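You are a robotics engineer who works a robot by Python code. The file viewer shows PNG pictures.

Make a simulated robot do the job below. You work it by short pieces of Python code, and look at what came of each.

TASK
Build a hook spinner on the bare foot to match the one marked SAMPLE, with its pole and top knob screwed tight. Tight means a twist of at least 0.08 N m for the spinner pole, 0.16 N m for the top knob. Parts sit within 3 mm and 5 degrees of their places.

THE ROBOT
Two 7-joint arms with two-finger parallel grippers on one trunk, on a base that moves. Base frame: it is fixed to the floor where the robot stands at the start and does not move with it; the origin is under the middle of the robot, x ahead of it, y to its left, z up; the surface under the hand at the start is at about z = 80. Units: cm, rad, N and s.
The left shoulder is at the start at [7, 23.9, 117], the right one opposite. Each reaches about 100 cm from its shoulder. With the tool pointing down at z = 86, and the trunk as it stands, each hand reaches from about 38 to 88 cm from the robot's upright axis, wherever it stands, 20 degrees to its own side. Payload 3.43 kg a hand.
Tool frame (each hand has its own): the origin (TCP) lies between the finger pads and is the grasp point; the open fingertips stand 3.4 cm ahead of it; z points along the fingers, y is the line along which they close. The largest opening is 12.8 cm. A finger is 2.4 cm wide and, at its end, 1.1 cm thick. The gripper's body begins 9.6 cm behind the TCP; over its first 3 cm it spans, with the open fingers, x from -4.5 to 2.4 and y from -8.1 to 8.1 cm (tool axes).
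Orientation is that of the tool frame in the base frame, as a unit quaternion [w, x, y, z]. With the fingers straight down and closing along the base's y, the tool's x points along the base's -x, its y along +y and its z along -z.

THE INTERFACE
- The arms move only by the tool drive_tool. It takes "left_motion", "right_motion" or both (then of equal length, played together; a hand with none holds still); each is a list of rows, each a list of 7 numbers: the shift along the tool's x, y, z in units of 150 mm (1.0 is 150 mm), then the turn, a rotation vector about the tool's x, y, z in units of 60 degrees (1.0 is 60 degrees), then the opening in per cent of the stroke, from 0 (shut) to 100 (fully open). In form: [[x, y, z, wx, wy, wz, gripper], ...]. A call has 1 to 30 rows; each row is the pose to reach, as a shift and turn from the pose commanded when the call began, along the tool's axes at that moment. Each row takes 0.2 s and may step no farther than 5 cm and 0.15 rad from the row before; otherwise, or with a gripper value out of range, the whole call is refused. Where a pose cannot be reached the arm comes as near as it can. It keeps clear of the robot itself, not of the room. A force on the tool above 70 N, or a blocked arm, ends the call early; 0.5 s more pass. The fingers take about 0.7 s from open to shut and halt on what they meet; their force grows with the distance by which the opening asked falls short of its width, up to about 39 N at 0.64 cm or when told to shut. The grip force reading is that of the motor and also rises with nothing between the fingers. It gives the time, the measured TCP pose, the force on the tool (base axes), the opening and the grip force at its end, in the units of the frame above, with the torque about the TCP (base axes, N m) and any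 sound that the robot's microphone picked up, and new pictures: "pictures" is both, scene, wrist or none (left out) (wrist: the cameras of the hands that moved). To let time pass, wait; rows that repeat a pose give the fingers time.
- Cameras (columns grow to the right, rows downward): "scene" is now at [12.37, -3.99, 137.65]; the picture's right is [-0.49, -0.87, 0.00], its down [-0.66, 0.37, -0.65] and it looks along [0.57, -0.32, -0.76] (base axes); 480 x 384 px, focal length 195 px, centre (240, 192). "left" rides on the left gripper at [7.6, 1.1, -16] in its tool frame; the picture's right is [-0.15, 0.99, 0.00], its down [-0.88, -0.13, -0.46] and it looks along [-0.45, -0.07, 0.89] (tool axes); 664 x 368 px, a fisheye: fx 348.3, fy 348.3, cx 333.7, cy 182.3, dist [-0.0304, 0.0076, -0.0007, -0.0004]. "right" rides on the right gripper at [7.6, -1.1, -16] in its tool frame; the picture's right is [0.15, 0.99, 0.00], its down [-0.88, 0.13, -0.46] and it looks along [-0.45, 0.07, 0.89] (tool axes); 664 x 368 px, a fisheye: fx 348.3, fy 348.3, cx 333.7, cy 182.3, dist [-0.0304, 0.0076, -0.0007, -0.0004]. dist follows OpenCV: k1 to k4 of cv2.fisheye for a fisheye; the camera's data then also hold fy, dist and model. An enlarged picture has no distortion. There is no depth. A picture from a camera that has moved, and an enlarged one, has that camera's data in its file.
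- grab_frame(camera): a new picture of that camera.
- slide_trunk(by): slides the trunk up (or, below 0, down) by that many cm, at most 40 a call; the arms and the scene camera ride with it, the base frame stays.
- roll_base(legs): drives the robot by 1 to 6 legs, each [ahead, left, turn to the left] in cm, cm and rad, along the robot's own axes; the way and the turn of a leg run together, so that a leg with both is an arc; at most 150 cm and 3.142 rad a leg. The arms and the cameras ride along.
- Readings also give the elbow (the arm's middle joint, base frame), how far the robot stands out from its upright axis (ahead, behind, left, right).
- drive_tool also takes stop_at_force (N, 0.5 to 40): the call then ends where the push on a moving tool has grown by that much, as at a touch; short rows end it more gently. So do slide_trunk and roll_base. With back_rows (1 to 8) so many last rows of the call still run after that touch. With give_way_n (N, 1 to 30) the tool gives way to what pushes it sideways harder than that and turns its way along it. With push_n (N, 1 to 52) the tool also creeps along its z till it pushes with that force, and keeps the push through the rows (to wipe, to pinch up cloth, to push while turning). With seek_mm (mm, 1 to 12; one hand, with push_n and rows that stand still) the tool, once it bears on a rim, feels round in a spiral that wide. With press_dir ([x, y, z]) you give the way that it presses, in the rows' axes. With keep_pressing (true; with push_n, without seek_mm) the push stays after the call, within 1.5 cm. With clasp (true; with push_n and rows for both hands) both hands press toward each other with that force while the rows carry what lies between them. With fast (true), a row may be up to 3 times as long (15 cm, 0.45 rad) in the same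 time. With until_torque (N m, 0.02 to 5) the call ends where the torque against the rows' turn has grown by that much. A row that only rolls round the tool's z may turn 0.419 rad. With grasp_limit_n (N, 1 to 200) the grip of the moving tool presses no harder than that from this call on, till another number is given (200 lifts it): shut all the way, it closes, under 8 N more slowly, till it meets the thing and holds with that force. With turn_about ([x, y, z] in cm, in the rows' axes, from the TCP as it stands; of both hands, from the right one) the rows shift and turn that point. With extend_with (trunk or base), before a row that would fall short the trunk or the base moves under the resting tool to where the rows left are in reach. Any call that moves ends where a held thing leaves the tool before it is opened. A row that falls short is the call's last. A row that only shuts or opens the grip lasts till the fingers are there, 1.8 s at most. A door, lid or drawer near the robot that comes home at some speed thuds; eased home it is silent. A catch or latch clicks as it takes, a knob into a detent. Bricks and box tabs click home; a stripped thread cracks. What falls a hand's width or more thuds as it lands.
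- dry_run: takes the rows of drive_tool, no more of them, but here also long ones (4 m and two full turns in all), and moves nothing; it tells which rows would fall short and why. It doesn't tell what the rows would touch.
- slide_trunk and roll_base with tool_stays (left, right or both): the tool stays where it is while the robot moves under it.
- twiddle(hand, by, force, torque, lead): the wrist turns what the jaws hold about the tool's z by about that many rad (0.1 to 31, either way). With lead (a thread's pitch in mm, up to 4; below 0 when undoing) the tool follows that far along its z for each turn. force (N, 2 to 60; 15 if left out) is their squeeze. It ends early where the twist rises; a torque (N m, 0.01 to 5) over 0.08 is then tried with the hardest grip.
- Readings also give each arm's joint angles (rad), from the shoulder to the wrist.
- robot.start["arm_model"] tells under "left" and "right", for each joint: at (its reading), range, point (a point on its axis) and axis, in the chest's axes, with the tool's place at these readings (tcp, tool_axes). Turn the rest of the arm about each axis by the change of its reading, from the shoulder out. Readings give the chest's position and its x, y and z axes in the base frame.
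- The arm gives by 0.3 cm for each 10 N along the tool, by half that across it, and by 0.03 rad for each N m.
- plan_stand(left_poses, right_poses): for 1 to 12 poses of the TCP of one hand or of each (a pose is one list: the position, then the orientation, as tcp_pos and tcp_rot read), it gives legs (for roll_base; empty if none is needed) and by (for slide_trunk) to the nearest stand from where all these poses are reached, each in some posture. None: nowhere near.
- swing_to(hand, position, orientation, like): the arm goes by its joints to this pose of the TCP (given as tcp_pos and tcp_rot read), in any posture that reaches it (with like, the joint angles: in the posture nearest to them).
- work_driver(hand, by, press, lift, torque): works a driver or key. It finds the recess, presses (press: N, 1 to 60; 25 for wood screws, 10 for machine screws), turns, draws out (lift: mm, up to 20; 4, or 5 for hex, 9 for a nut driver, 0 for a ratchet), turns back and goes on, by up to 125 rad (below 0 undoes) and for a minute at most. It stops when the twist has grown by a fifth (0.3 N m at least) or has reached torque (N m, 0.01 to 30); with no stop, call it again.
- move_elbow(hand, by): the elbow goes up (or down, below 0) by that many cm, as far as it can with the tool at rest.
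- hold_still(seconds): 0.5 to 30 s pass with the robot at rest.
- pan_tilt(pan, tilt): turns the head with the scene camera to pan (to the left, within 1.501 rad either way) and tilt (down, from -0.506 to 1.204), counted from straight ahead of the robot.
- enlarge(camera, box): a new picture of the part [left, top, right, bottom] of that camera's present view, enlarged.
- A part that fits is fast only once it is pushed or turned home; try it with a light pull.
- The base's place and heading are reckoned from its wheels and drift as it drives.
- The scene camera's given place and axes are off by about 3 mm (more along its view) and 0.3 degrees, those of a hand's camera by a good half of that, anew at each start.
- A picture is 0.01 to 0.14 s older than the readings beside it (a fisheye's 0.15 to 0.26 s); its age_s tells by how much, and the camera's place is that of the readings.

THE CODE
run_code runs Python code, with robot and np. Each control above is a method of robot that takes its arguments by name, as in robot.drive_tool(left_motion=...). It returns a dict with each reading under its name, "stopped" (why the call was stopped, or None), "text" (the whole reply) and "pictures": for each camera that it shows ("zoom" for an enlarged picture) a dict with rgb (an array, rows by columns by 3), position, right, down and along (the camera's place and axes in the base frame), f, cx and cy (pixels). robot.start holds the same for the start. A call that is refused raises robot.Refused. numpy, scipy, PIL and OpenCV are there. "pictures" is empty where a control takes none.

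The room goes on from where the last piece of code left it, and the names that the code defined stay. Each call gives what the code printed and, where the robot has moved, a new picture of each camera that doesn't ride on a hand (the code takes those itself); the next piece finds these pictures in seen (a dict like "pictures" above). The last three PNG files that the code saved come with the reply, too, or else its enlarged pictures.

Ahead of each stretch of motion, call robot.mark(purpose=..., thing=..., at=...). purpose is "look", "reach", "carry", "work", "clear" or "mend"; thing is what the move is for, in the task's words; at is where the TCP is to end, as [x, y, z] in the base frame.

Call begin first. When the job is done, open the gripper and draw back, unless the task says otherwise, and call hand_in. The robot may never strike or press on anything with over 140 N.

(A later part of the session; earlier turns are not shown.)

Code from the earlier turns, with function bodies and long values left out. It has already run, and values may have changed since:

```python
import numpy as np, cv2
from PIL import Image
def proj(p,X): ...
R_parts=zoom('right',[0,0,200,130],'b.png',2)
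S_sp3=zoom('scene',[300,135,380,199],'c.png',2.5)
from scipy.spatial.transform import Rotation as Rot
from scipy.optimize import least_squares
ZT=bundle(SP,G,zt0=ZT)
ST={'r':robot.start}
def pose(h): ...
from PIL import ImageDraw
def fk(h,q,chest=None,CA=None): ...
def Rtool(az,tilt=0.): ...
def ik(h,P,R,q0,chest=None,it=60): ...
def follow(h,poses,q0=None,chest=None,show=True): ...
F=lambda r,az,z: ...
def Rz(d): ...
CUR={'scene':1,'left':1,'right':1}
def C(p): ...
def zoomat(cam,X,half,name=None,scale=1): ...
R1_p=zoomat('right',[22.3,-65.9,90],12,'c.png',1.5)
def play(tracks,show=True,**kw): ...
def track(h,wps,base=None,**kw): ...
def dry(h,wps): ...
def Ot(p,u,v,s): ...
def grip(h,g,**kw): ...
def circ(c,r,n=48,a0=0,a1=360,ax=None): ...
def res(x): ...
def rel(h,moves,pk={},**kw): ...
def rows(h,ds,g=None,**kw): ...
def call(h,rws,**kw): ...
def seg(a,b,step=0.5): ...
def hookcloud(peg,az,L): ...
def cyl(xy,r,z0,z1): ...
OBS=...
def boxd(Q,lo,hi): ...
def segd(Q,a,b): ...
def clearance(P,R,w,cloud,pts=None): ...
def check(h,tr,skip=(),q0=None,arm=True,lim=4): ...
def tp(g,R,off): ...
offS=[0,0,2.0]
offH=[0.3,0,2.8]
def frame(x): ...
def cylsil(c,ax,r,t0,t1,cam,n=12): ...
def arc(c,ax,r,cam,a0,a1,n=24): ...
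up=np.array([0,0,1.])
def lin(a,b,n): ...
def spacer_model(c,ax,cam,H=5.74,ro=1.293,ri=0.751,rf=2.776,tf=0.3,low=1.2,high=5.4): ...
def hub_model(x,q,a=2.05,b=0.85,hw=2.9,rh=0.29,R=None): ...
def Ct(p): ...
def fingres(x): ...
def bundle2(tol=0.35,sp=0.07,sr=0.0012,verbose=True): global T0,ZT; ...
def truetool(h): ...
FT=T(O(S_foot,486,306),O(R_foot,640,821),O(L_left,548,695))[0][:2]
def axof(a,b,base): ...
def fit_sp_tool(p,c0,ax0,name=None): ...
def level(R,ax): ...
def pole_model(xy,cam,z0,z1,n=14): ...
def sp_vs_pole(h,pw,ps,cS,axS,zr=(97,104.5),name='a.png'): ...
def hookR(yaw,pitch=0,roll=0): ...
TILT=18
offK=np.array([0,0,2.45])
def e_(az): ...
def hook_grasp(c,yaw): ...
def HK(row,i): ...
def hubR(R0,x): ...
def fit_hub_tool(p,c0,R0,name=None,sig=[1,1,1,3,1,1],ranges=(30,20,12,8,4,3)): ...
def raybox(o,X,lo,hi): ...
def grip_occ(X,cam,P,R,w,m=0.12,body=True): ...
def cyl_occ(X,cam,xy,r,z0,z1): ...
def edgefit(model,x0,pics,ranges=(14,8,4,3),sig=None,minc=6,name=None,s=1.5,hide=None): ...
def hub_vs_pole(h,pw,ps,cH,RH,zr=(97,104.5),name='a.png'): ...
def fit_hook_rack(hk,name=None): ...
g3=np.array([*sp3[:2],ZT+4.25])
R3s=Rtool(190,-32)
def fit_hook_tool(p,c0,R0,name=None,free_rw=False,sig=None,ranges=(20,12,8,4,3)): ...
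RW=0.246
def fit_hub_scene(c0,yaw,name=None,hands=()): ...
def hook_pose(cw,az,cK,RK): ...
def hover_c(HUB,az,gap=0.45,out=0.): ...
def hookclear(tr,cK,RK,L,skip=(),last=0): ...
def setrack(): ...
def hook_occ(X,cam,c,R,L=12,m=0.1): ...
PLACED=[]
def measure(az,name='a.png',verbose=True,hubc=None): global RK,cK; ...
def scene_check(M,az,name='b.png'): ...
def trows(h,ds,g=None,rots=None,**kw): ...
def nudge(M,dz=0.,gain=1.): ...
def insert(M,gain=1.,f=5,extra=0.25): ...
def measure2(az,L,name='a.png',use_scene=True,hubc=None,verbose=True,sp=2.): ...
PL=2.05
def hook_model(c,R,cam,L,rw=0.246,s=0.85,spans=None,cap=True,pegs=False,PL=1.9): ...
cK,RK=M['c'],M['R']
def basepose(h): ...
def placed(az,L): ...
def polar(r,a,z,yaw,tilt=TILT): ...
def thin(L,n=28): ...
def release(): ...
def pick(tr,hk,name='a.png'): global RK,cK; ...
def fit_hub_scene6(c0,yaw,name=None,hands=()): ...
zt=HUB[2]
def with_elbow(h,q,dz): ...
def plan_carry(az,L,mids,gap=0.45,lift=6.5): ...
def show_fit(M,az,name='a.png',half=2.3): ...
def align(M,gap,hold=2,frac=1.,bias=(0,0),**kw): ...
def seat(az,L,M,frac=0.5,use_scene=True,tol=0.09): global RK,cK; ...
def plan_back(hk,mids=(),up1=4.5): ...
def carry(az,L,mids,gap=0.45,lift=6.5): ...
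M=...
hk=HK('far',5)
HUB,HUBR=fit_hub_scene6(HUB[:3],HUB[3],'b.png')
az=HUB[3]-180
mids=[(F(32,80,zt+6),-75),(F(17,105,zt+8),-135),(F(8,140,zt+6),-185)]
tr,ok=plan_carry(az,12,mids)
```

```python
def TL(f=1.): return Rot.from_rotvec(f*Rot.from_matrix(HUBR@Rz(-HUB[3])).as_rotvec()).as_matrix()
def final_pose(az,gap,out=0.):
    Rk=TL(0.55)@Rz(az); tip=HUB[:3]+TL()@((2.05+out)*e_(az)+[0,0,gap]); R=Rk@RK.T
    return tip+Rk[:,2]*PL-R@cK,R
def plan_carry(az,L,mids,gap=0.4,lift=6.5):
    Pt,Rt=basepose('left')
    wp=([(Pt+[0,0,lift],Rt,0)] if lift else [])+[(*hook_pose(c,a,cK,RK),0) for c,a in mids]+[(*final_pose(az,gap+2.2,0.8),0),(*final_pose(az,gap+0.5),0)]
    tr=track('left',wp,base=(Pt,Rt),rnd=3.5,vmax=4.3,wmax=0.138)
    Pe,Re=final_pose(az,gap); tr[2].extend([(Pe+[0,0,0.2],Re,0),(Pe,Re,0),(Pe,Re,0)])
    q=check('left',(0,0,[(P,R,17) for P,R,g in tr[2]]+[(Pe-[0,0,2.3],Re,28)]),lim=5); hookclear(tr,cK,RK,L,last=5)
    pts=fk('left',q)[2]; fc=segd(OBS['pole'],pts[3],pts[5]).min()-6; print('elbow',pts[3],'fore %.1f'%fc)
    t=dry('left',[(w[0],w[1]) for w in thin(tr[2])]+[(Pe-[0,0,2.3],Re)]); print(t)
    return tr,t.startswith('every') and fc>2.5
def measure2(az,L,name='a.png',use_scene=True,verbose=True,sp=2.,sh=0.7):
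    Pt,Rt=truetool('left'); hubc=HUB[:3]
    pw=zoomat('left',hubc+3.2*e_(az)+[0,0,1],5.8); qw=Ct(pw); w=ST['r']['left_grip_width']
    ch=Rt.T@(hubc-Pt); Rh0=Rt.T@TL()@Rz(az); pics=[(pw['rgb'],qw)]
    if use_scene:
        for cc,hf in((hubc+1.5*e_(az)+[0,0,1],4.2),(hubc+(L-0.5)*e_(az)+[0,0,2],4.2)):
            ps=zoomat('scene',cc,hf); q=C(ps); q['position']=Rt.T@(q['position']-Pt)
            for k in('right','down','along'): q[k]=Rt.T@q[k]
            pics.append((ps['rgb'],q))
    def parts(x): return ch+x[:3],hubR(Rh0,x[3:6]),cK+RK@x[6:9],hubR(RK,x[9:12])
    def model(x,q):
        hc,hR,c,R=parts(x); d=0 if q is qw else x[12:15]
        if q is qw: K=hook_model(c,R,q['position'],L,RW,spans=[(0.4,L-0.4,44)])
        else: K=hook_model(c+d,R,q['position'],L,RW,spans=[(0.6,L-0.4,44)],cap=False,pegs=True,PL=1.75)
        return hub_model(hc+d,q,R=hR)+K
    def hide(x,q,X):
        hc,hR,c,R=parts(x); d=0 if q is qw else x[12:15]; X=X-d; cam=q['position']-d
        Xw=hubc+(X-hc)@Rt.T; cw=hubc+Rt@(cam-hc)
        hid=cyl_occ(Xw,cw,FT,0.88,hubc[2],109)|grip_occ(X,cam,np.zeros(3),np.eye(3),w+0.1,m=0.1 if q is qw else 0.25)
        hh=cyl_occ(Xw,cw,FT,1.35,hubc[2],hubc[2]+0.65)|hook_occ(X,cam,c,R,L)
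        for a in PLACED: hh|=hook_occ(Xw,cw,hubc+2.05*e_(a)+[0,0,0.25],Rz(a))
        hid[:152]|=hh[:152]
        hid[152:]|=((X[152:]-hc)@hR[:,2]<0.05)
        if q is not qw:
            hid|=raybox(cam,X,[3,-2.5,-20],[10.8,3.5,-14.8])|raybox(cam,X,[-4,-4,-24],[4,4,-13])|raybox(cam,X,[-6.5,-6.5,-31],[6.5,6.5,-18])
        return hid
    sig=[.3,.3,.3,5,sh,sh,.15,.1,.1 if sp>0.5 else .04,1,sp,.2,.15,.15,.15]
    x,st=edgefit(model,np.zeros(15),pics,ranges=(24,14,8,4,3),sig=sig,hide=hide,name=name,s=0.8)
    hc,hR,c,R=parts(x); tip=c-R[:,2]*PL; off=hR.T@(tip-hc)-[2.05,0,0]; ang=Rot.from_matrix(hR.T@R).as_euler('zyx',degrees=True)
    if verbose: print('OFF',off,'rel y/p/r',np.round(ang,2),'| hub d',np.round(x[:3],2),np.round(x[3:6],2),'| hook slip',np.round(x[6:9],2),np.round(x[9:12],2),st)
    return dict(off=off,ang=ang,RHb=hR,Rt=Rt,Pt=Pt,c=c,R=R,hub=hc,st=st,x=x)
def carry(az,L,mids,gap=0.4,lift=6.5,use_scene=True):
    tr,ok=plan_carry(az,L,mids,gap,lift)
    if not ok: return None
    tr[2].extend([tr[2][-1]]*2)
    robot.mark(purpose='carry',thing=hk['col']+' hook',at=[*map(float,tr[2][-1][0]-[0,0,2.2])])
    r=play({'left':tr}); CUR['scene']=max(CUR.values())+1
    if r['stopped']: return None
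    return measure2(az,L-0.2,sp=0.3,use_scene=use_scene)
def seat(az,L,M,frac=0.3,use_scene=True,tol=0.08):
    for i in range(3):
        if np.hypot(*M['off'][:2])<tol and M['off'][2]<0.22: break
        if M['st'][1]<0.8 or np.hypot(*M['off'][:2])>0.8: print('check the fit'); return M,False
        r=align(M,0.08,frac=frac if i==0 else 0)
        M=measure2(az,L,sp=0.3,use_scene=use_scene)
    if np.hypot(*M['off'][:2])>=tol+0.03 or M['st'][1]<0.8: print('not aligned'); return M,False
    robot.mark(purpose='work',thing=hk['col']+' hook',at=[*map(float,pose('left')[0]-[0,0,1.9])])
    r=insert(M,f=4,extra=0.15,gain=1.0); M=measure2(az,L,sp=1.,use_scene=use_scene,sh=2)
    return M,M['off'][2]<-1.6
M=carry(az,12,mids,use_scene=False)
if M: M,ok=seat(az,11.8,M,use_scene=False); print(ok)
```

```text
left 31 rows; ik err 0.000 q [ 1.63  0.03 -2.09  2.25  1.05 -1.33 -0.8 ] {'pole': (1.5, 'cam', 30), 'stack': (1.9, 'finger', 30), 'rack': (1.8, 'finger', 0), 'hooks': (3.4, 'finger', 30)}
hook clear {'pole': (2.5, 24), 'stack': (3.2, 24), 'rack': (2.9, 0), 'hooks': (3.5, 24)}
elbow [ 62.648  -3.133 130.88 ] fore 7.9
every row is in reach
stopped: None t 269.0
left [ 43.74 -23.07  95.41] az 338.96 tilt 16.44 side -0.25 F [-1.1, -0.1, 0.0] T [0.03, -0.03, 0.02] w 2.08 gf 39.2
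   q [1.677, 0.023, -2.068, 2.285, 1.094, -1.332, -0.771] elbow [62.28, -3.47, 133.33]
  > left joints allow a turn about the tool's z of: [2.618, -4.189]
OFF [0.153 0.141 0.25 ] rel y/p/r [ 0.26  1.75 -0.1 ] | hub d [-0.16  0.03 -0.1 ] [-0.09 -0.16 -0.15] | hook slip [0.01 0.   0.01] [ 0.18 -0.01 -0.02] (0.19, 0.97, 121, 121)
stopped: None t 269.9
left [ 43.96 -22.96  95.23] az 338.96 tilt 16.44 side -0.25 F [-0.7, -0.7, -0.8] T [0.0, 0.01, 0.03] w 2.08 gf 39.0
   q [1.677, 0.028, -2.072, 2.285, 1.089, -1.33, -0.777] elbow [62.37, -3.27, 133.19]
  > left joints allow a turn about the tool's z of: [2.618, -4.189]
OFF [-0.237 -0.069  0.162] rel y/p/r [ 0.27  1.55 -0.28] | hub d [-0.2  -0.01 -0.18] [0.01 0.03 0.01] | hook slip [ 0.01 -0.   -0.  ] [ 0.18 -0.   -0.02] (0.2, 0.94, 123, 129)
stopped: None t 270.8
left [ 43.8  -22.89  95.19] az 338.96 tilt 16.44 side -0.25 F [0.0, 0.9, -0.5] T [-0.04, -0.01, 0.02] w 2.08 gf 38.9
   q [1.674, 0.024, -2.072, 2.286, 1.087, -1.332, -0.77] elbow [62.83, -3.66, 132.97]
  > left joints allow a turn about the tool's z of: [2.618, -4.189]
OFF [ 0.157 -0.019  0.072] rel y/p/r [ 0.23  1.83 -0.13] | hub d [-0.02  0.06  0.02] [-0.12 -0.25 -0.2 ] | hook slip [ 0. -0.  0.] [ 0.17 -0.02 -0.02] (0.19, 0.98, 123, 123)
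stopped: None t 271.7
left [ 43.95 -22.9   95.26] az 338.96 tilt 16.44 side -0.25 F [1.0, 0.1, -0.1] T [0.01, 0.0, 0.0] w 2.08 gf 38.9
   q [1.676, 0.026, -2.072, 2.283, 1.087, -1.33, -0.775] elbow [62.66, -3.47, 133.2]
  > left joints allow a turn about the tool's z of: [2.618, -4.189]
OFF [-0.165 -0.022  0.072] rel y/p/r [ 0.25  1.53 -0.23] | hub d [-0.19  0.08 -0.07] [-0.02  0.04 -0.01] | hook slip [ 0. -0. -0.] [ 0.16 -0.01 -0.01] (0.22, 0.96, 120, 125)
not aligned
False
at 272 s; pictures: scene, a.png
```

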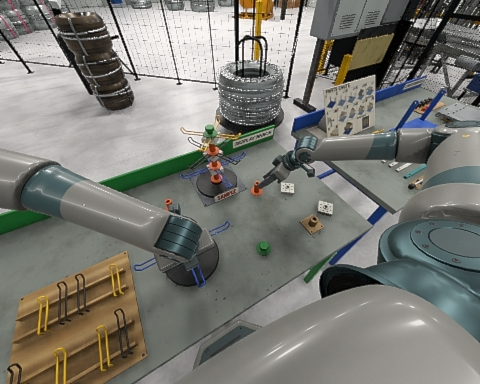

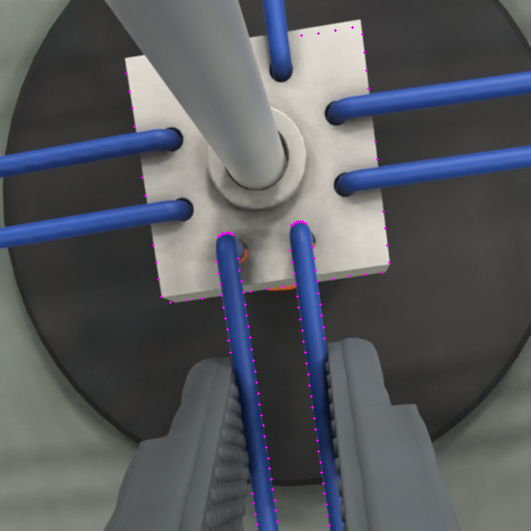

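```python
def hub_model2(c,R,cam,fine):
    out=[]; o=R.T@(cam-c)
    for k in range(4):
        Rk=Rz(90*k); vis=(Rk.T@o)[0]>2.9; z=-1.8 if vis else 0.
        out.append(c+lin([2.9,-2.7,z],[2.9,2.7,z],20)@(R@Rk).T)
        if fine:
            for sg in(1,-1): out.append(c+circ([2.05,sg*.85,0],0.288,16,0,337.5)@(R@Rk).T)
            if (Rk.T@o)[0]>4.0: out.append(c+lin([2.9,-2.7,0],[2.9,2.7,0],14)@(R@Rk).T)
    return out
def measure2(az,L,name='a.png',use_scene=True,verbose=True,sp=2.,sh=0.7):
    Pt,Rt=truetool('left'); hubc=HUB[:3]
    pw=zoomat('left',hubc+3.0*e_(az)+[0,0,1],6.0); qw=Ct(pw); w=ST['r']['left_grip_width']
    ch=Rt.T@(hubc-Pt); Rh0=Rt.T@TL()@Rz(az); pics=[(pw['rgb'],qw)]
    if use_scene:
        for cc,hf in((hubc+1.5*e_(az)+[0,0,1],4.2),(hubc+(L-0.5)*e_(az)+[0,0,2],4.2)):
            ps=zoomat('scene',cc,hf); q=C(ps); q['position']=Rt.T@(q['position']-Pt)
            for k in('right','down','along'): q[k]=Rt.T@q[k]
            pics.append((ps['rgb'],q))
    def parts(x): return ch+x[:3],hubR(Rh0,x[3:6]),cK+RK@x[6:9],hubR(RK,x[9:12])
    S={'fine':False,'x0':np.zeros(15)}
    def hubm(x,q):
        hc,hR,_,_=parts(x+S['x0']); d=0 if q is qw else (x+S['x0'])[12:15]
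        # which faces show is decided at the nominal pose, so that the point count stays fixed
        return hub_model2(hc+d,hR,hc+d+hR@(Rh0.T@(q['position']-ch)),S['fine'])
    def model(x,q):
        hc,hR,c,R=parts(x+S['x0']); d=0 if q is qw else (x+S['x0'])[12:15]
        if q is qw: K=hook_model(c,R,q['position'],L,RW,spans=[(0.4,L-0.4,44)])
        else: K=hook_model(c+d,R,q['position'],L,RW,spans=[(0.6,L-0.4,44)],cap=False,pegs=True,PL=1.75)
        return hubm(x,q)+K
    def hide(x,q,X):
        n=sum(len(a) for a in hubm(x,q))
        hc,hR,c,R=parts(x+S['x0']); d=0 if q is qw else (x+S['x0'])[12:15]; X=X-d; cam=q['position']-d
        Xw=hubc+(X-hc)@Rt.T; cw=hubc+Rt@(cam-hc)
        hid=cyl_occ(Xw,cw,FT,0.88,hubc[2],109)|grip_occ(X,cam,np.zeros(3),np.eye(3),w+0.1,m=0.1 if q is qw else 0.25)
        hh=cyl_occ(Xw,cw,FT,1.35,hubc[2],hubc[2]+0.65)|hook_occ(X,cam,c,R,L)
        for a in PLACED: hh|=hook_occ(Xw,cw,hubc+2.05*e_(a)+[0,0,0.25],Rz(a))
        hid[:n]|=hh[:n]
        hid[n:]|=((X[n:]-hc)@hR[:,2]<0.05)
        if q is not qw:
            hid|=raybox(cam,X,[3,-2.5,-20],[10.8,3.5,-14.8])|raybox(cam,X,[-4,-4,-24],[4,4,-13])|raybox(cam,X,[-6.5,-6.5,-31],[6.5,6.5,-18])
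        return hid
    sig=np.array([.3,.3,.3,5,sh,sh,.15,.1,.1 if sp>0.5 else .04,1,sp,.2,.15,.15,.15])
    x,st=edgefit(model,np.zeros(15),pics,ranges=(24,14,8),sig=sig,hide=hide)
    S['fine']=True
    x,st=edgefit(model,np.zeros(15),pics,ranges=(5,3,3),sig=sig,hide=hide,name=name,s=0.9,xs=x)
    hc,hR,c,R=parts(x); tip=c-R[:,2]*PL; off=hR.T@(tip-hc)-[2.05,0,0]; ang=Rot.from_matrix(hR.T@R).as_euler('zyx',degrees=True)
    if verbose: print('OFF',off,'rel y/p/r',np.round(ang,2),'| hub d',np.round(x[:3],2),np.round(x[3:6],2),'| hook slip',np.round(x[6:9],2),np.round(x[9:12],2),st)
    return dict(off=off,ang=ang,RHb=hR,Rt=Rt,Pt=Pt,c=c,R=R,hub=hc,st=st,x=x)
def edgefit(model,x0,pics,ranges=(14,8,4,3),sig=None,minc=6,name=None,s=1.5,hide=None,xs=None):
    x00=np.array(x0,float); x=x00.copy() if xs is None else np.array(xs,float)
    ims=[cv2.GaussianBlur(im.astype(np.float32),(0,0),1.0) for im,_ in pics]
    for rg in ranges:
        meas=[]
        for im,(_,q) in zip(ims,pics):
            Ls=model(x,q); U=[];N=[]
            for L in Ls:
                uv=proj(q,L); t=np.gradient(uv,axis=0); t/=np.linalg.norm(t,axis=1)[:,None]+1e-9; U.append(uv); N.append(np.stack([-t[:,1],t[:,0]],1))
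            U=np.vstack(U);N=np.vstack(N); o=np.arange(-rg-1,rg+1.01,0.5)
            S=(U[:,None]+o[None,:,None]*N[:,None]).astype(np.float32)
            v=cv2.remap(im,S[...,0],S[...,1],cv2.INTER_LINEAR,borderMode=cv2.BORDER_REPLICATE)
            g=np.linalg.norm(v[:,2:]-v[:,:-2],axis=2); oo=o[1:-1]
            k=np.clip(np.argmax(g*np.exp(-0.5*(oo/(rg*0.9))**2),axis=1),1,len(oo)-2); i=np.arange(len(k))
            for _ in range(3): k=np.clip(k+(g[i,k+1]>g[i,k])-(g[i,k-1]>g[i,k])*1,1,len(oo)-2)
            den=g[i,k-1]-2*g[i,k]+g[i,k+1]; dk=np.clip(0.5*(g[i,k-1]-g[i,k+1])/np.where(den==0,-1,den),-1,1)
            vis=(U[:,0]>2)&(U[:,1]>2)&(U[:,0]<im.shape[1]-3)&(U[:,1]<im.shape[0]-3)
            if hide: vis&=~hide(x,q,np.vstack(Ls))
            ok=(g[i,k]>minc)&(k>1)&(k<len(oo)-2)&vis
            meas.append((U+(oo[k]+0.5*dk)[:,None]*N,N,ok,vis))
        def res(x):
            r=[(((proj(q,np.vstack(model(x,q)))-M)*N).sum(1))[ok] for (M,N,ok,_),(_,q) in zip(meas,pics)]
            return np.concatenate(r+([] if sig is None else [(x-x00)/np.array(sig)]))
        nm=sum(m[2].sum() for m in meas); fs=max(0.6,rg/5)
        def rob(x):
            r=res(x); r[:nm]=np.sign(r[:nm])*fs*np.sqrt(np.log1p((r[:nm]/fs)**2)); return r
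        sol=least_squares(rob,x,x_scale=(np.array(sig,float) if sig is not None else 'jac')); x=sol.x
    r=res(x)[:nm]; nv=int(sum(m[3].sum() for m in meas)); stat=(round(float(np.median(np.abs(r))),2),round(float(np.sum(np.abs(r)<1)/max(nv,1)),2),int(nm),nv)
    if name:
        out=[]
        for (im,q),m in zip(pics,meas):
            I=Image.fromarray(im); I=I.resize((int(I.width*s),int(I.height*s)),Image.LANCZOS); d=ImageDraw.Draw(I)
            for (u,v),vis in zip((proj(q,np.vstack(model(x,q)))+.5)*s-.5,m[3]):
                if vis: d.ellipse([u-1,v-1,u+1,v+1],fill=(255,0,255))
            out.append(I)
        W=Image.new('RGB',(sum(i.width for i in out),max(i.height for i in out))); xx=0
        for I in out: W.paste(I,(xx,0)); xx+=I.width
        W.save(name)
    return x,stat
M=measure2(az,11.8,sp=0.3,use_scene=False)
```

```text
OFF [ 0.011 -0.027  0.058] rel y/p/r [ 0.22  1.82 -0.08] | hub d [-0.03  0.09 -0.02] [ 0.   -0.24 -0.16] | hook slip [ 0.  0. -0.] [ 0.15 -0.   -0.01] (0.15, 0.96, 147, 149)
at 272 s; pictures: a.png
```

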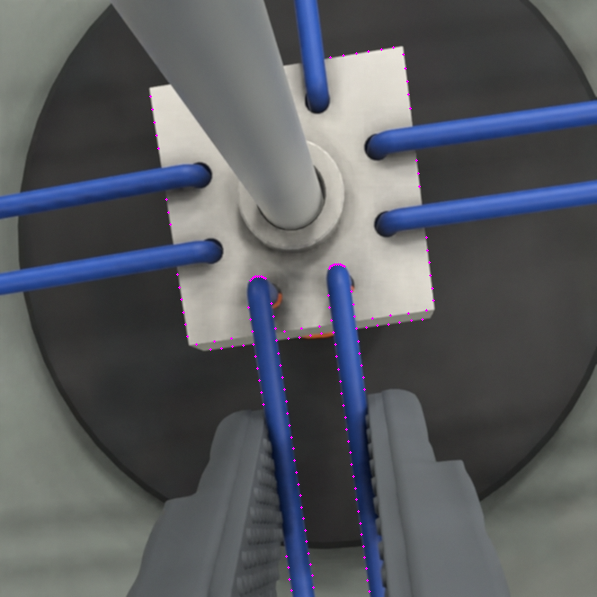

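```python
M,ok=seat(az,11.8,M,use_scene=False); print(ok)
```

```text
stopped: stopped in row 12 (left hand): the force on the tool changed by as much as was asked; the commanded pose now lies on the row's line, as far along as the tool got t 274.9
left [ 43.69 -22.98  93.09] az 338.95 tilt 16.58 side -0.16 F [0.6, 0.7, 0.5] T [-0.01, -0.04, 0.03] w 2.08 gf 39.0
   q [1.635, 0.017, -2.105, 2.264, 1.04, -1.328, -0.766] elbow [62.41, -4.01, 131.5]
  > left joints allow a turn about the tool's z of: [2.618, -4.189]
  > stopped in row 12 (left hand): the force on the tool changed by as much as was asked; the commanded pose now lies on the row's line, as far along as the tool got
OFF [ 0.078  0.052 -1.598] rel y/p/r [-0.05 -4.5   2.28] | hub d [-0.13 -0.01  0.14] [ 0.48  6.11 -2.53] | hook slip [-0.03  0.    0.01] [ 0.14 -0.13 -0.01] (0.27, 0.93, 151, 152)
False
at 275 s; pictures: scene, a.png
```

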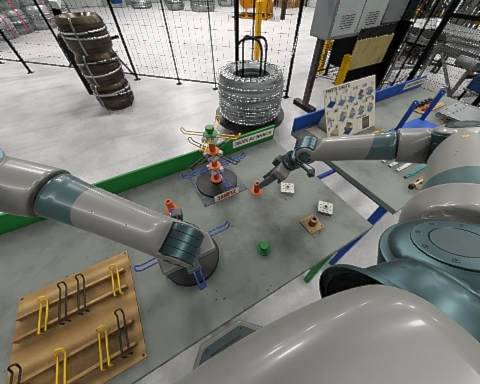

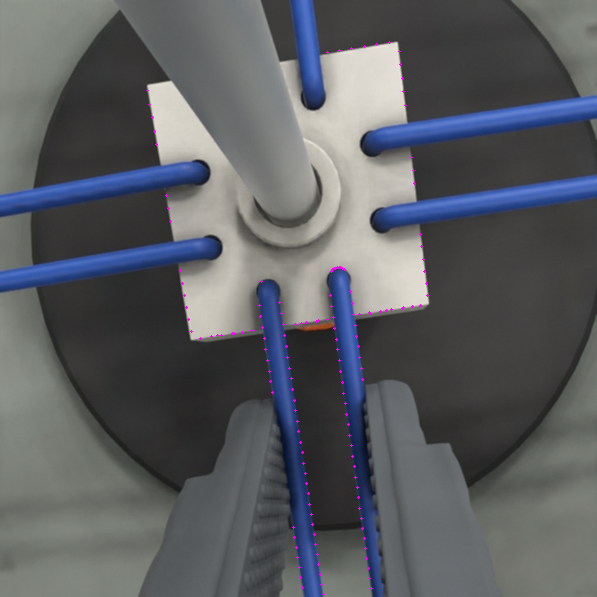

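```python
release(); placed(az,12)
q0=np.array([1.48,0.745,-2.056,1.758,1.67,-1.213,0.953])
def hp(t,a,tilt=TILT):
    R=Rtool(a+180,tilt); return tp(F(6.05,a,90.85+8.2*t),R,offK),R
for t,a_end in((1,94),(2,119.4),(1,-266),(2,-240.6)):
    seq=np.linspace(-21,a_end,9)
    q=follow('left',[('a',*hp(t,a)) for a in seq[:-1]],q0,show=False); q=follow('left',[(f't{t} {a_end}',*hp(t,a_end))],q)
    for dz in(5,10,15):
        q2=with_elbow('left',q,dz); q3,e,pts=ik('left',*hp(t,a_end),q2); print('     elbow+',dz,np.round(q3,2),round(e,3),np.round(pts[3]))
```

```text
stopped: None t 275.4
left [ 43.76 -22.79  93.04] az 338.94 tilt 16.35 side -0.12 F [-0.1, 0.0, -0.1] T [-0.01, 0.0, 0.01] w 3.57 gf 0.0
   q [1.634, 0.019, -2.107, 2.264, 1.04, -1.328, -0.766] elbow [62.37, -3.58, 131.33]
  > left joints allow a turn about the tool's z of: [2.618, -4.189]
t1 94      err 0.283 q [ 2.3   0.02 -2.57  2.19  2.41 -0.15  3.  ] elbow [ 54.   1. 157.] wrist [ 52. -16. 127.]
     elbow+ 5 [ 2.37 -0.11 -2.57  2.32  2.86  0.1   2.38] 0.356 [ 49.  -5. 159.]
     elbow+ 10 [ 2.37 -0.11 -2.57  2.32  2.86  0.1   2.38] 0.356 [ 49.  -5. 159.]
     elbow+ 15 [ 2.37 -0.11 -2.57  2.32  2.86  0.1   2.39] 0.356 [ 49.  -5. 159.]
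t2 119.4   err 0.318 q [ 2.61 -0.13 -2.57  2.41  2.86  0.07  3.  ] elbow [ 42.  -2. 165.] wrist [ 44. -14. 134.]
     elbow+ 5 [ 2.61 -0.13 -2.57  2.41  2.86  0.07  3.  ] 0.318 [ 42.  -2. 165.]
     elbow+ 10 [ 2.61 -0.13 -2.57  2.41  2.86  0.07  3.  ] 0.318 [ 42.  -2. 165.]
     elbow+ 15 [ 2.61 -0.13 -2.57  2.41  2.86  0.07  3.  ] 0.318 [ 42.  -2. 165.]
t1 -266    err 0.000 q [ 1.93  0.38 -2.22  2.35  1.15 -0.77 -2.19] elbow [ 64.  12. 143.] wrist [ 49. -11. 124.]
     elbow+ 5 [ 2.06  0.28 -2.38  2.35  1.08 -0.59 -2.05] 0.0 [ 62.   9. 148.]
     elbow+ 10 [ 2.19  0.12 -2.56  2.35  0.85 -0.39 -1.75] 0.0 [ 58.   3. 153.]
     elbow+ 15 [ 2.18  0.12 -2.55  2.35  0.87 -0.39 -1.76] 0.0 [ 58.   4. 153.]
t2 -240.6  err 0.000 q [ 1.78  0.4  -1.73  2.45  1.32 -1.31 -1.73] elbow [ 65.  12. 138.] wrist [ 43. -13. 132.]
     elbow+ 5 [ 1.91  0.37 -1.87  2.45  1.32 -1.16 -1.69] 0.0 [ 64.  11. 143.]
     elbow+ 10 [ 2.05  0.32 -2.01  2.45  1.32 -1.   -1.65] 0.0 [ 62.  10. 148.]
     elbow+ 15 [ 2.19  0.25 -2.15  2.45  1.29 -0.83 -1.58] 0.0 [ 59.   8. 153.]
at 275 s; pictures: scene
```

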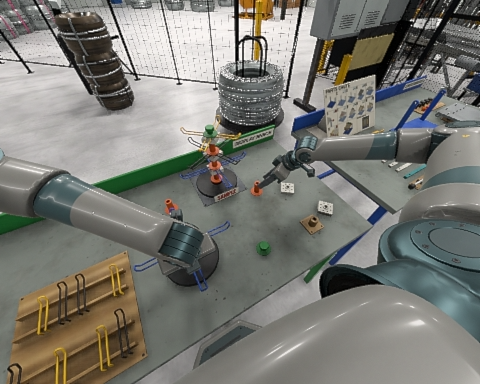

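```python
hk=HK('near',0)
tr,ok=plan_back(hk,[polar(12,143,101.5,-180),polar(20,106,101,-130),polar(27,88,97,-65)])
R10=zoomat('right',g3-[0,0,1.2],5)
x,st=edgefit(lambda x,q:spacer_model(x[:3],up,q['position']),[*g3[:2],ZT],[(R10['rgb'],C(R10))],ranges=(24,14,8,4,3),sig=[1,1,0.1],name='b.png',s=1); print(x,st); sp3b=x.copy()
B=truetool('right'); g3=np.array([*sp3b[:2],sp3b[2]+4.25])
tR=track('right',[(tp(g3,R3s,offS),R3s,33)],base=B,vmax=0.4)
check('right',tR)
if ok and st[1]>0.7:
    robot.mark(purpose='reach',thing='black hook',at=[*map(float,tr[2][-1][0])])
    r=play({'left':tr,'right':tR})
    CUR['scene']=max(CUR.values())+1; S10=zoomat('scene',[*FT,90.5],16,'a.png',2)
    HUB,HUBR=fit_hub_scene6(HUB[:3],HUB[3])
```

```text
left 31 rows; ik err 0.000 q [ 1.37  0.8  -2.07  2.24  1.37 -1.2   1.46] {'pole': (2.9, 'cam', 0), 'stack': (2.6, 'finger', 0), 'rack': (0.7, 'finger', 28), 'hooks': (0.7, 'finger', 0)}
mid-path {'rack': 2.7}
every row is in reach
[ 50.794 -66.374  79.893] (0.47, 0.8, 101, 102)
right 17 rows; ik err 0.000 q [ 1.05  1.18 -1.56  1.73  1.21 -0.58  0.11] {'sp3': (0.5, 'finger', 16)}
stopped: None t 282.8
left [46.61  2.25 85.78] az 158.67 tilt 17.78 side -0.07 F [0.0, 0.5, 0.3] T [0.03, -0.01, -0.01] w 3.57 gf 0.1
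   q [1.368, 0.799, -2.061, 2.257, 1.356, -1.206, 1.475] elbow [62.16, 29.04, 122.43]
right [ 49.74 -66.37  85.92] az 189.70 tilt -32.01 side -0.28 F [-0.3, -0.9, 0.6] T [0.0, 0.01, -0.01] w 4.3 gf 0.2
   q [1.037, 1.196, -1.545, 1.759, 1.187, -0.593, 0.14] elbow [7.0, -73.22, 120.51]
  > left joints allow a turn about the tool's z of: [4.538, -1.571]
  > right joints allow a turn about the tool's z of: [2.967, -3.665]
hub [ 50.044 -25.292  90.579] yaw -20.93 lean toward az 107 by 0.17 (0.08, 1.0, 51, 51)
at 283 s; pictures: scene, b.png, a.png
```

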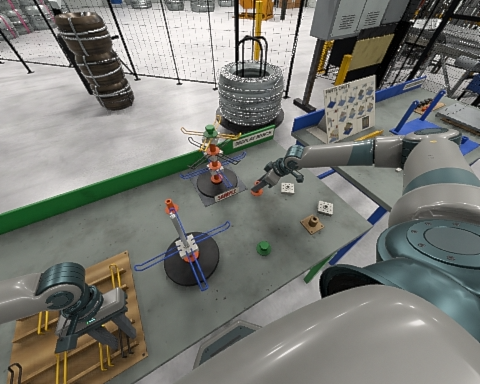

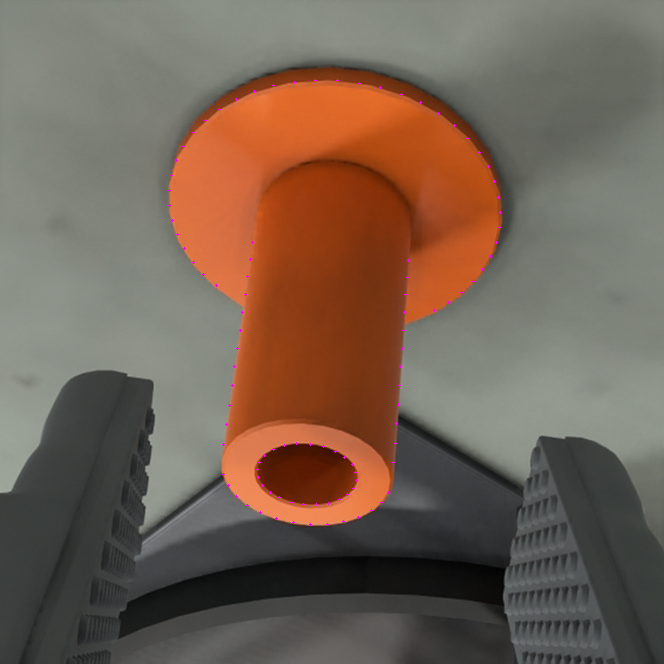

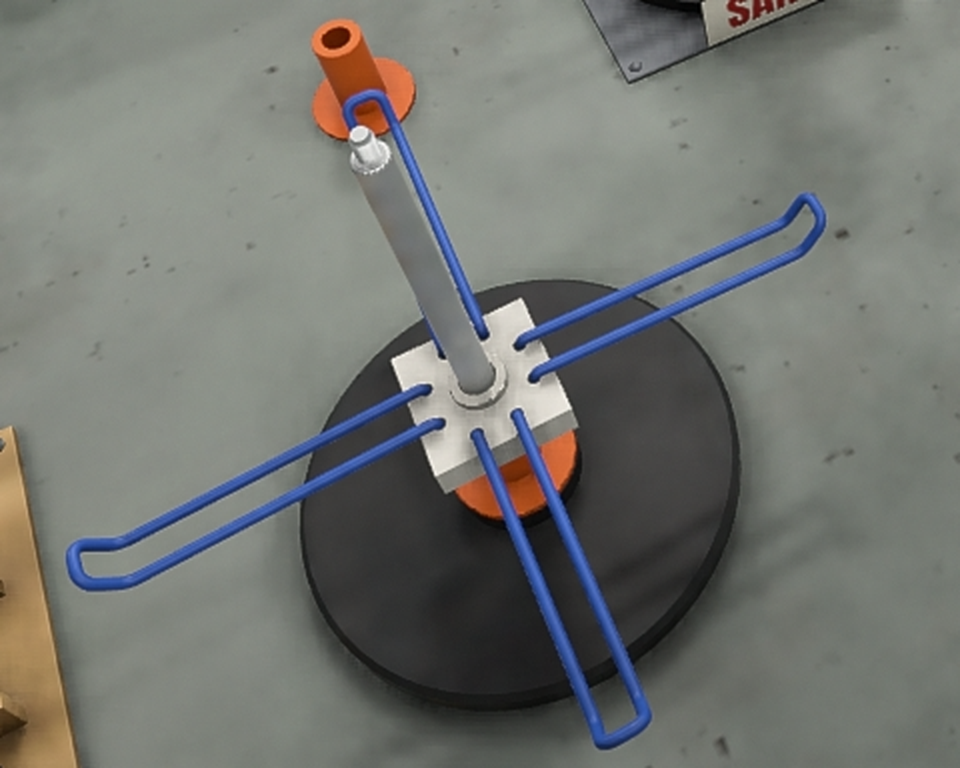

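```python
robot.mark(purpose='reach',thing='spacer',at=[*map(float,pose('right')[0])])
r=grip('right',0,grasp_limit_n=25)
Pt,Rt=basepose('right'); ax0=Rt.T@up; c0=Rt.T@(np.array([*sp3b[:2],ZT])-Pt); c0[1]=0
p=zoomat('right',g3-[0,0,1],4.8); cS,axS=fit_sp_tool(p,c0,ax0,'b.png')
del OBS['sp3']
Rs2=level(Rtool(235,-32),axS); top=np.array([*FT,109.5])
tR=track('right',[(Pt+[-1.5,0,6],Rt,0),(tp([45,-50,105],Rtool(210,-32),cS),Rtool(210,-32),0),(tp(top+[-1,-7,2.5],Rs2,cS),Rs2,0),(tp(top+[0,0,2.2],Rs2,cS),Rs2,0),(tp(top,Rs2,cS),Rs2,0)],base=(Pt,Rt),rnd=5)
tR[2].extend([tR[2][-1]]*2)
q=check('right',(0,0,[(P,R,19) for P,R,g in tR[2]]),lim=7)
dn=[(tp([*FT,z],Rs2,cS),Rs2) for z in (105,100,95,91.1)]; check('right',(0,0,[(P,R,19) for P,R in dn]),q0=q,lim=7)
print('spacer clear',{n:round(min(np.linalg.norm(c-(P+R@cS),axis=1).min() for P,R,g in tR[2][:-6]),1) for n,c in OBS.items() if n in('pole','sample','hooks')})
t=dry('right',[(w[0],w[1]) for w in thin(tR[2],24)]+dn); print(t)
if t.startswith('every'):
    robot.mark(purpose='carry',thing='spacer',at=[*map(float,dn[-1][0])])
    r=play({'right':tR}); CUR['scene']=max(CUR.values())+1
    R6=zoomat('right',[*FT,109.5],6); S6=zoomat('scene',[*FT,110],5)
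    c,a=sp_vs_pole('right',R6,S6,cS,axS)
```

```text
stopped: None t 283.7
right [ 49.76 -66.37  86.02] az 189.91 tilt -31.92 side 0.03 F [-0.4, -0.6, 0.6] T [-0.01, 0.02, -0.02] w 2.48 gf 17.1
   q [1.038, 1.196, -1.545, 1.756, 1.197, -0.595, 0.131] elbow [7.0, -73.22, 120.51]
  > right joints allow a turn about the tool's z of: [2.967, -3.665]
in hand [ 2.257 -0.019  5.635] axis turn deg [-0.019 -0.384] (0.32, 0.85, 98, 102) top [-0.745 -0.021  0.743]
right 20 rows; ik err 0.000 q [ 1.55  0.7  -1.36  2.33  1.52 -1.2   0.33] {'sample': (5.9, 'finger', 5), 'pole': (3.0, 'finger', 17)}
right 4 rows; ik err 0.000 q [ 1.21  0.71 -1.56  2.27  1.08 -1.04  0.27] {'pole': (0.5, 'finger', 0), 'stack': (3.4, 'finger', 3), 'hooks': (2.7, 'finger', 3)}
spacer clear {'sample': np.float64(8.7), 'pole': np.float64(7.8), 'hooks': np.float64(15.0)}
every row is in reach
stopped: None t 288.7
right [ 49.3  -26.07 115.38] az 235.15 tilt -31.45 side -0.20 F [0.4, 0.0, -0.5] T [-0.04, -0.01, -0.01] w 2.48 gf 22.2
   q [1.545, 0.696, -1.356, 2.347, 1.508, -1.206, 0.344] elbow [29.19, -67.12, 130.05]
  > right joints allow a turn about the tool's z of: [2.618, -3.316]
fit [ 49.843 -25.314 109.517] slip [-0.035  0.028 -0.002] cam [-0.173  0.153  0.11 ] [-0.003  0.031 -0.01 ] lean deg [0.007 0.062] (0.28, 0.88, 163, 176) OFFSET [-0.237 -0.026]
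at 289 s; pictures: scene, b.png, a.png
```

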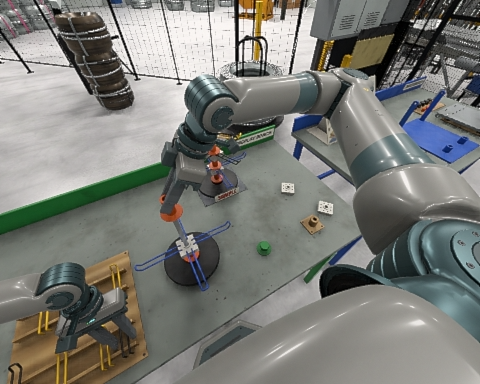

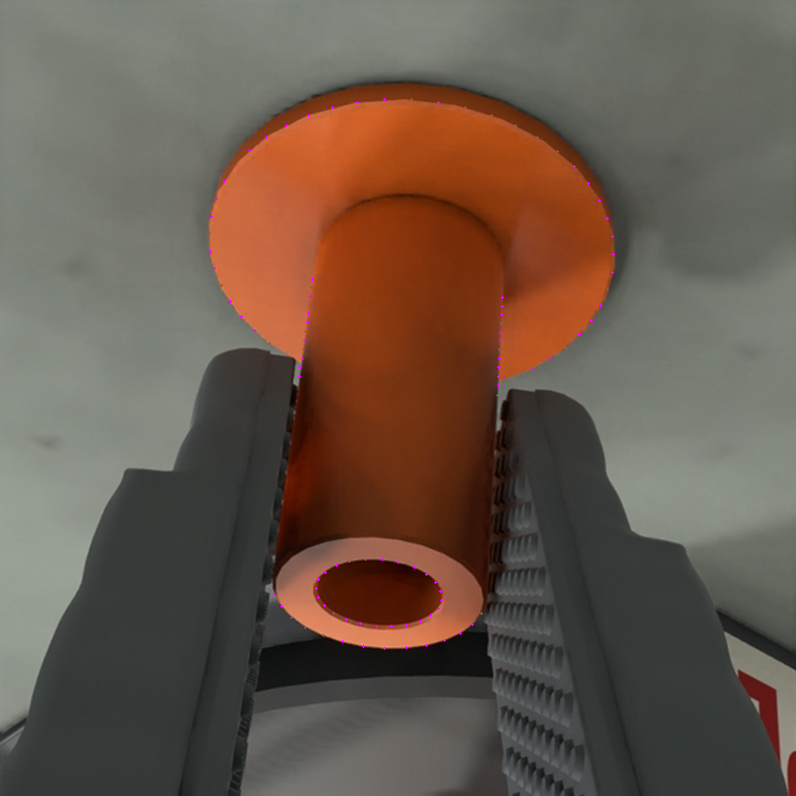

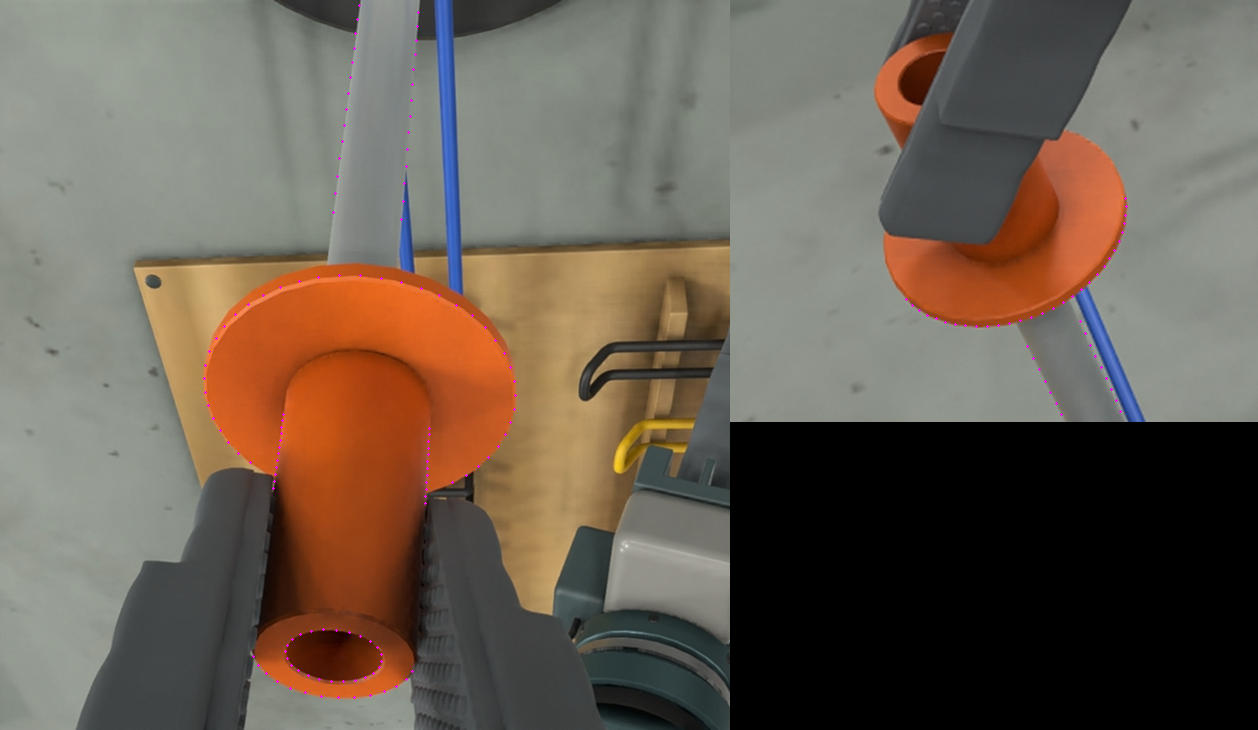

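```python
d=np.r_[FT-c[:2],0]; z0=c[2]
r=rows('right',[d*0.7+[0,0,-0.15]]+[d+[0,0,-z] for z in [0.45,0.85,1.25,1.55,1.8,2.05,2.3,2.6,3.0,3.5,4.0,4.5,5.0,5.5,6.0,6.5]],stop_at_force=4)
R6=zoomat('right',[*FT,103.5],6); S6=zoomat('scene',[*FT,103.5],5)
c,a=sp_vs_pole('right',R6,S6,cS,axS,zr=(93,98))
if not r['stopped']:
    D=c[2]-91.15; d=np.r_[np.clip(FT-c[:2],-.06,.06),0]
    r=rows('right',[d+[0,0,-z] for z in list(np.linspace(1,D-0.7,11))+[D-0.4,D-0.2,D,D+0.2,D+0.35]],stop_at_force=4.5)
    R6=zoomat('right',[*FT,92.5],6,'b.png',1); print(basepose('right')[0]+basepose('right')[1]@cS)
```

```text
stopped: None t 292.7
right [ 49.73 -26.02 108.83] az 235.15 tilt -31.45 side -0.20 F [-0.4, -1.2, 0.3] T [0.02, 0.0, -0.05] w 2.48 gf 22.2
   q [1.436, 0.702, -1.44, 2.353, 1.346, -1.152, 0.339] elbow [29.06, -67.2, 125.74]
  > right joints allow a turn about the tool's z of: [2.793, -4.014]
fit [ 50.134 -25.276 102.905] slip [-0.033  0.022  0.005] cam [-0.068 -0.004  0.061] [-0.007 -0.008 -0.006] lean deg [-0.04  -0.015] (0.3, 0.88, 177, 186) OFFSET [0.054 0.011]
stopped: stopped in row 16 (right hand): the force on the tool changed by as much as was asked; the commanded pose now lies on the row's line, as far along as the tool got t 298.7
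right [ 49.44 -26.17  97.12] az 235.15 tilt -31.45 side -0.20 F [-0.9, -1.4, -0.3] T [0.02, 0.0, -0.02] w 2.48 gf 22.8
   q [1.215, 0.703, -1.56, 2.285, 1.065, -1.051, 0.286] elbow [27.24, -66.0, 117.91]
  > right joints allow a turn about the tool's z of: [3.316, -4.363]
  > stopped in row 16 (right hand): the force on the tool changed by as much as was asked; the commanded pose now lies on the row's line, as far along as the tool got
[ 50.153 -25.336  91.196]
at 299 s; pictures: scene, a.png, b.png
```

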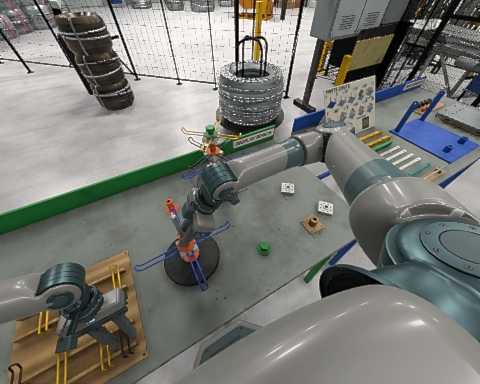

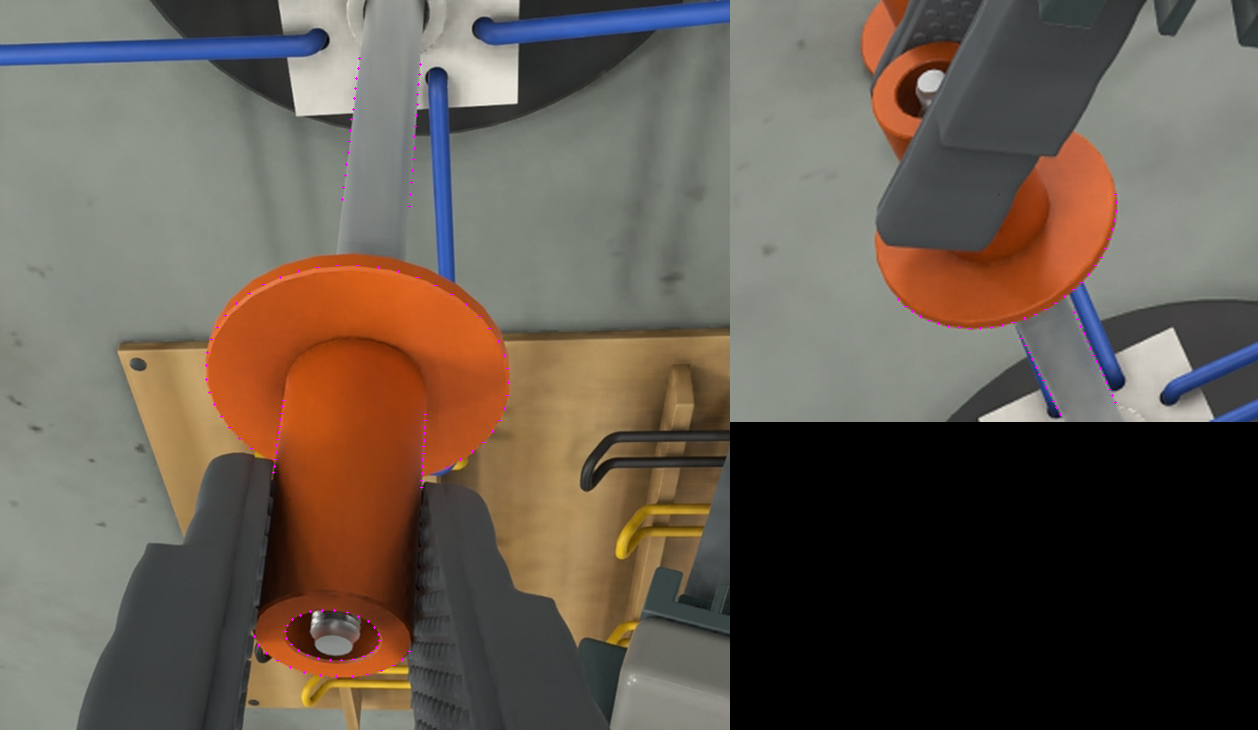

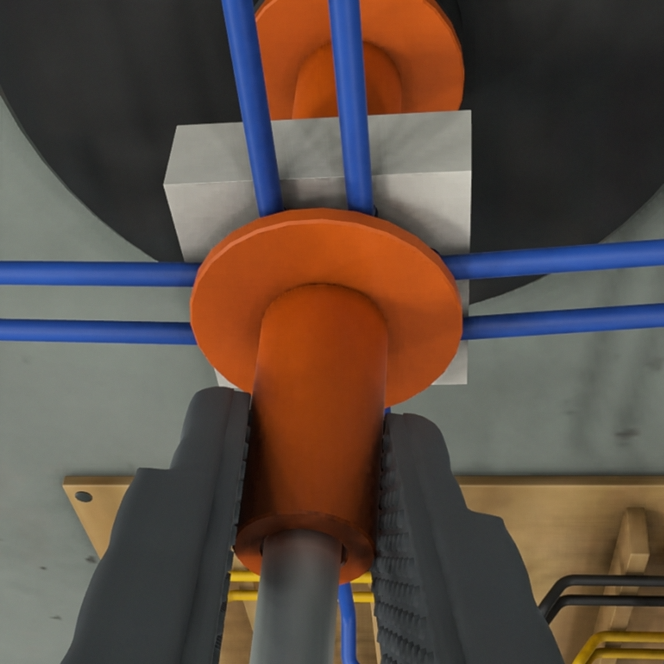

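```python
OBS['stack']=np.vstack([cyl(FT,1.3,83,97),cyl(FT,2.9,88.7,91.5)])
x,st=edgefit(lambda x,q:hub_model(x,q),[40.0,-76.0,81.82,31.7],[(p_['rgb'],C(p_)) for p_ in (S_sp3,R1_p)],ranges=(10,6,4,3)); print(x,st); hub2=x
x,st=edgefit(lambda x,q:hub_model(x,q),[21.6,-76.4,81.82,20.1],[(p_['rgb'],C(p_)) for p_ in (R_parts,R1_p)],ranges=(10,6,4,3)); print(x,st); hub3=x
Rh=Rtool(hub2[3]+180,-32); gH=np.array([*hub2[:2],81.82-0.48]); Pg=tp(gH,Rh,offH)
robot.mark(purpose='clear',thing='spacer',at=[*map(float,pose('right')[0]+[-2,-3,5])])
r=grip('right',36)
P0,R0=basepose('right')
tR=track('right',[(P0-R0[:,2]*6+[0,0,0.5],R0,40),(np.array([42,-52,100.]),Rtool(222,-32),55),(Pg+[0,1,9],Rh,62),(Pg+[0,0,4],Rh,62)],base=(P0,R0),vmax=4.2)
tR[2].extend([tR[2][-1]])
check('right',tR,lim=7); t=dry('right',[(w[0],w[1]) for w in thin(tR[2])]+[(Pg,Rh)]); print(t)
if t.startswith('every'):
    robot.mark(purpose='reach',thing='hub',at=[*map(float,Pg)])
    r=play({'right':tR}); R4=zoomat('right',gH,5.5)
    x,st=edgefit(lambda x,q:hub_model(x,q),hub2,[(R4['rgb'],C(R4))],ranges=(24,14,8,4,3),name='a.png',s=1); print(x,st)
```

```text
[ 40.229 -76.229  81.813  31.345] (0.21, 1.0, 300, 300)
[ 21.618 -76.675  81.806  20.176] (0.18, 1.0, 295, 295)
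stopped: None t 299.2
right [ 49.47 -26.22  97.14] az 235.18 tilt -31.50 side -0.10 F [-0.3, 0.4, 0.0] T [0.01, 0.01, 0.04] w 4.55 gf 0.0
   q [1.215, 0.705, -1.56, 2.283, 1.07, -1.049, 0.281] elbow [27.01, -66.48, 118.27]
  > right joints allow a turn about the tool's z of: [3.316, -4.363]
right 18 rows; ik err 0.000 q [ 1.06  1.36 -1.57  1.47  2.1  -0.74 -1.17] {'pole': (1.6, 'finger', 0), 'stack': (1.0, 'finger', 0), 'hooks': (4.1, 'finger', 0)}
every row is in reach
stopped: None t 303.7
right [ 39.13 -76.72  87.52] az 211.29 tilt -31.86 side 0.12 F [0.3, 0.0, -0.8] T [-0.01, 0.05, 0.02] w 7.87 gf 0.0
   q [1.054, 1.372, -1.567, 1.497, 2.086, -0.73, -1.152] elbow [0.35, -73.4, 124.42]
  > right joints allow a turn about the tool's z of: [4.189, -1.92]
[ 40.215 -76.194  81.772  31.289] (0.14, 1.0, 152, 152)
at 304 s; pictures: scene, a.png
```

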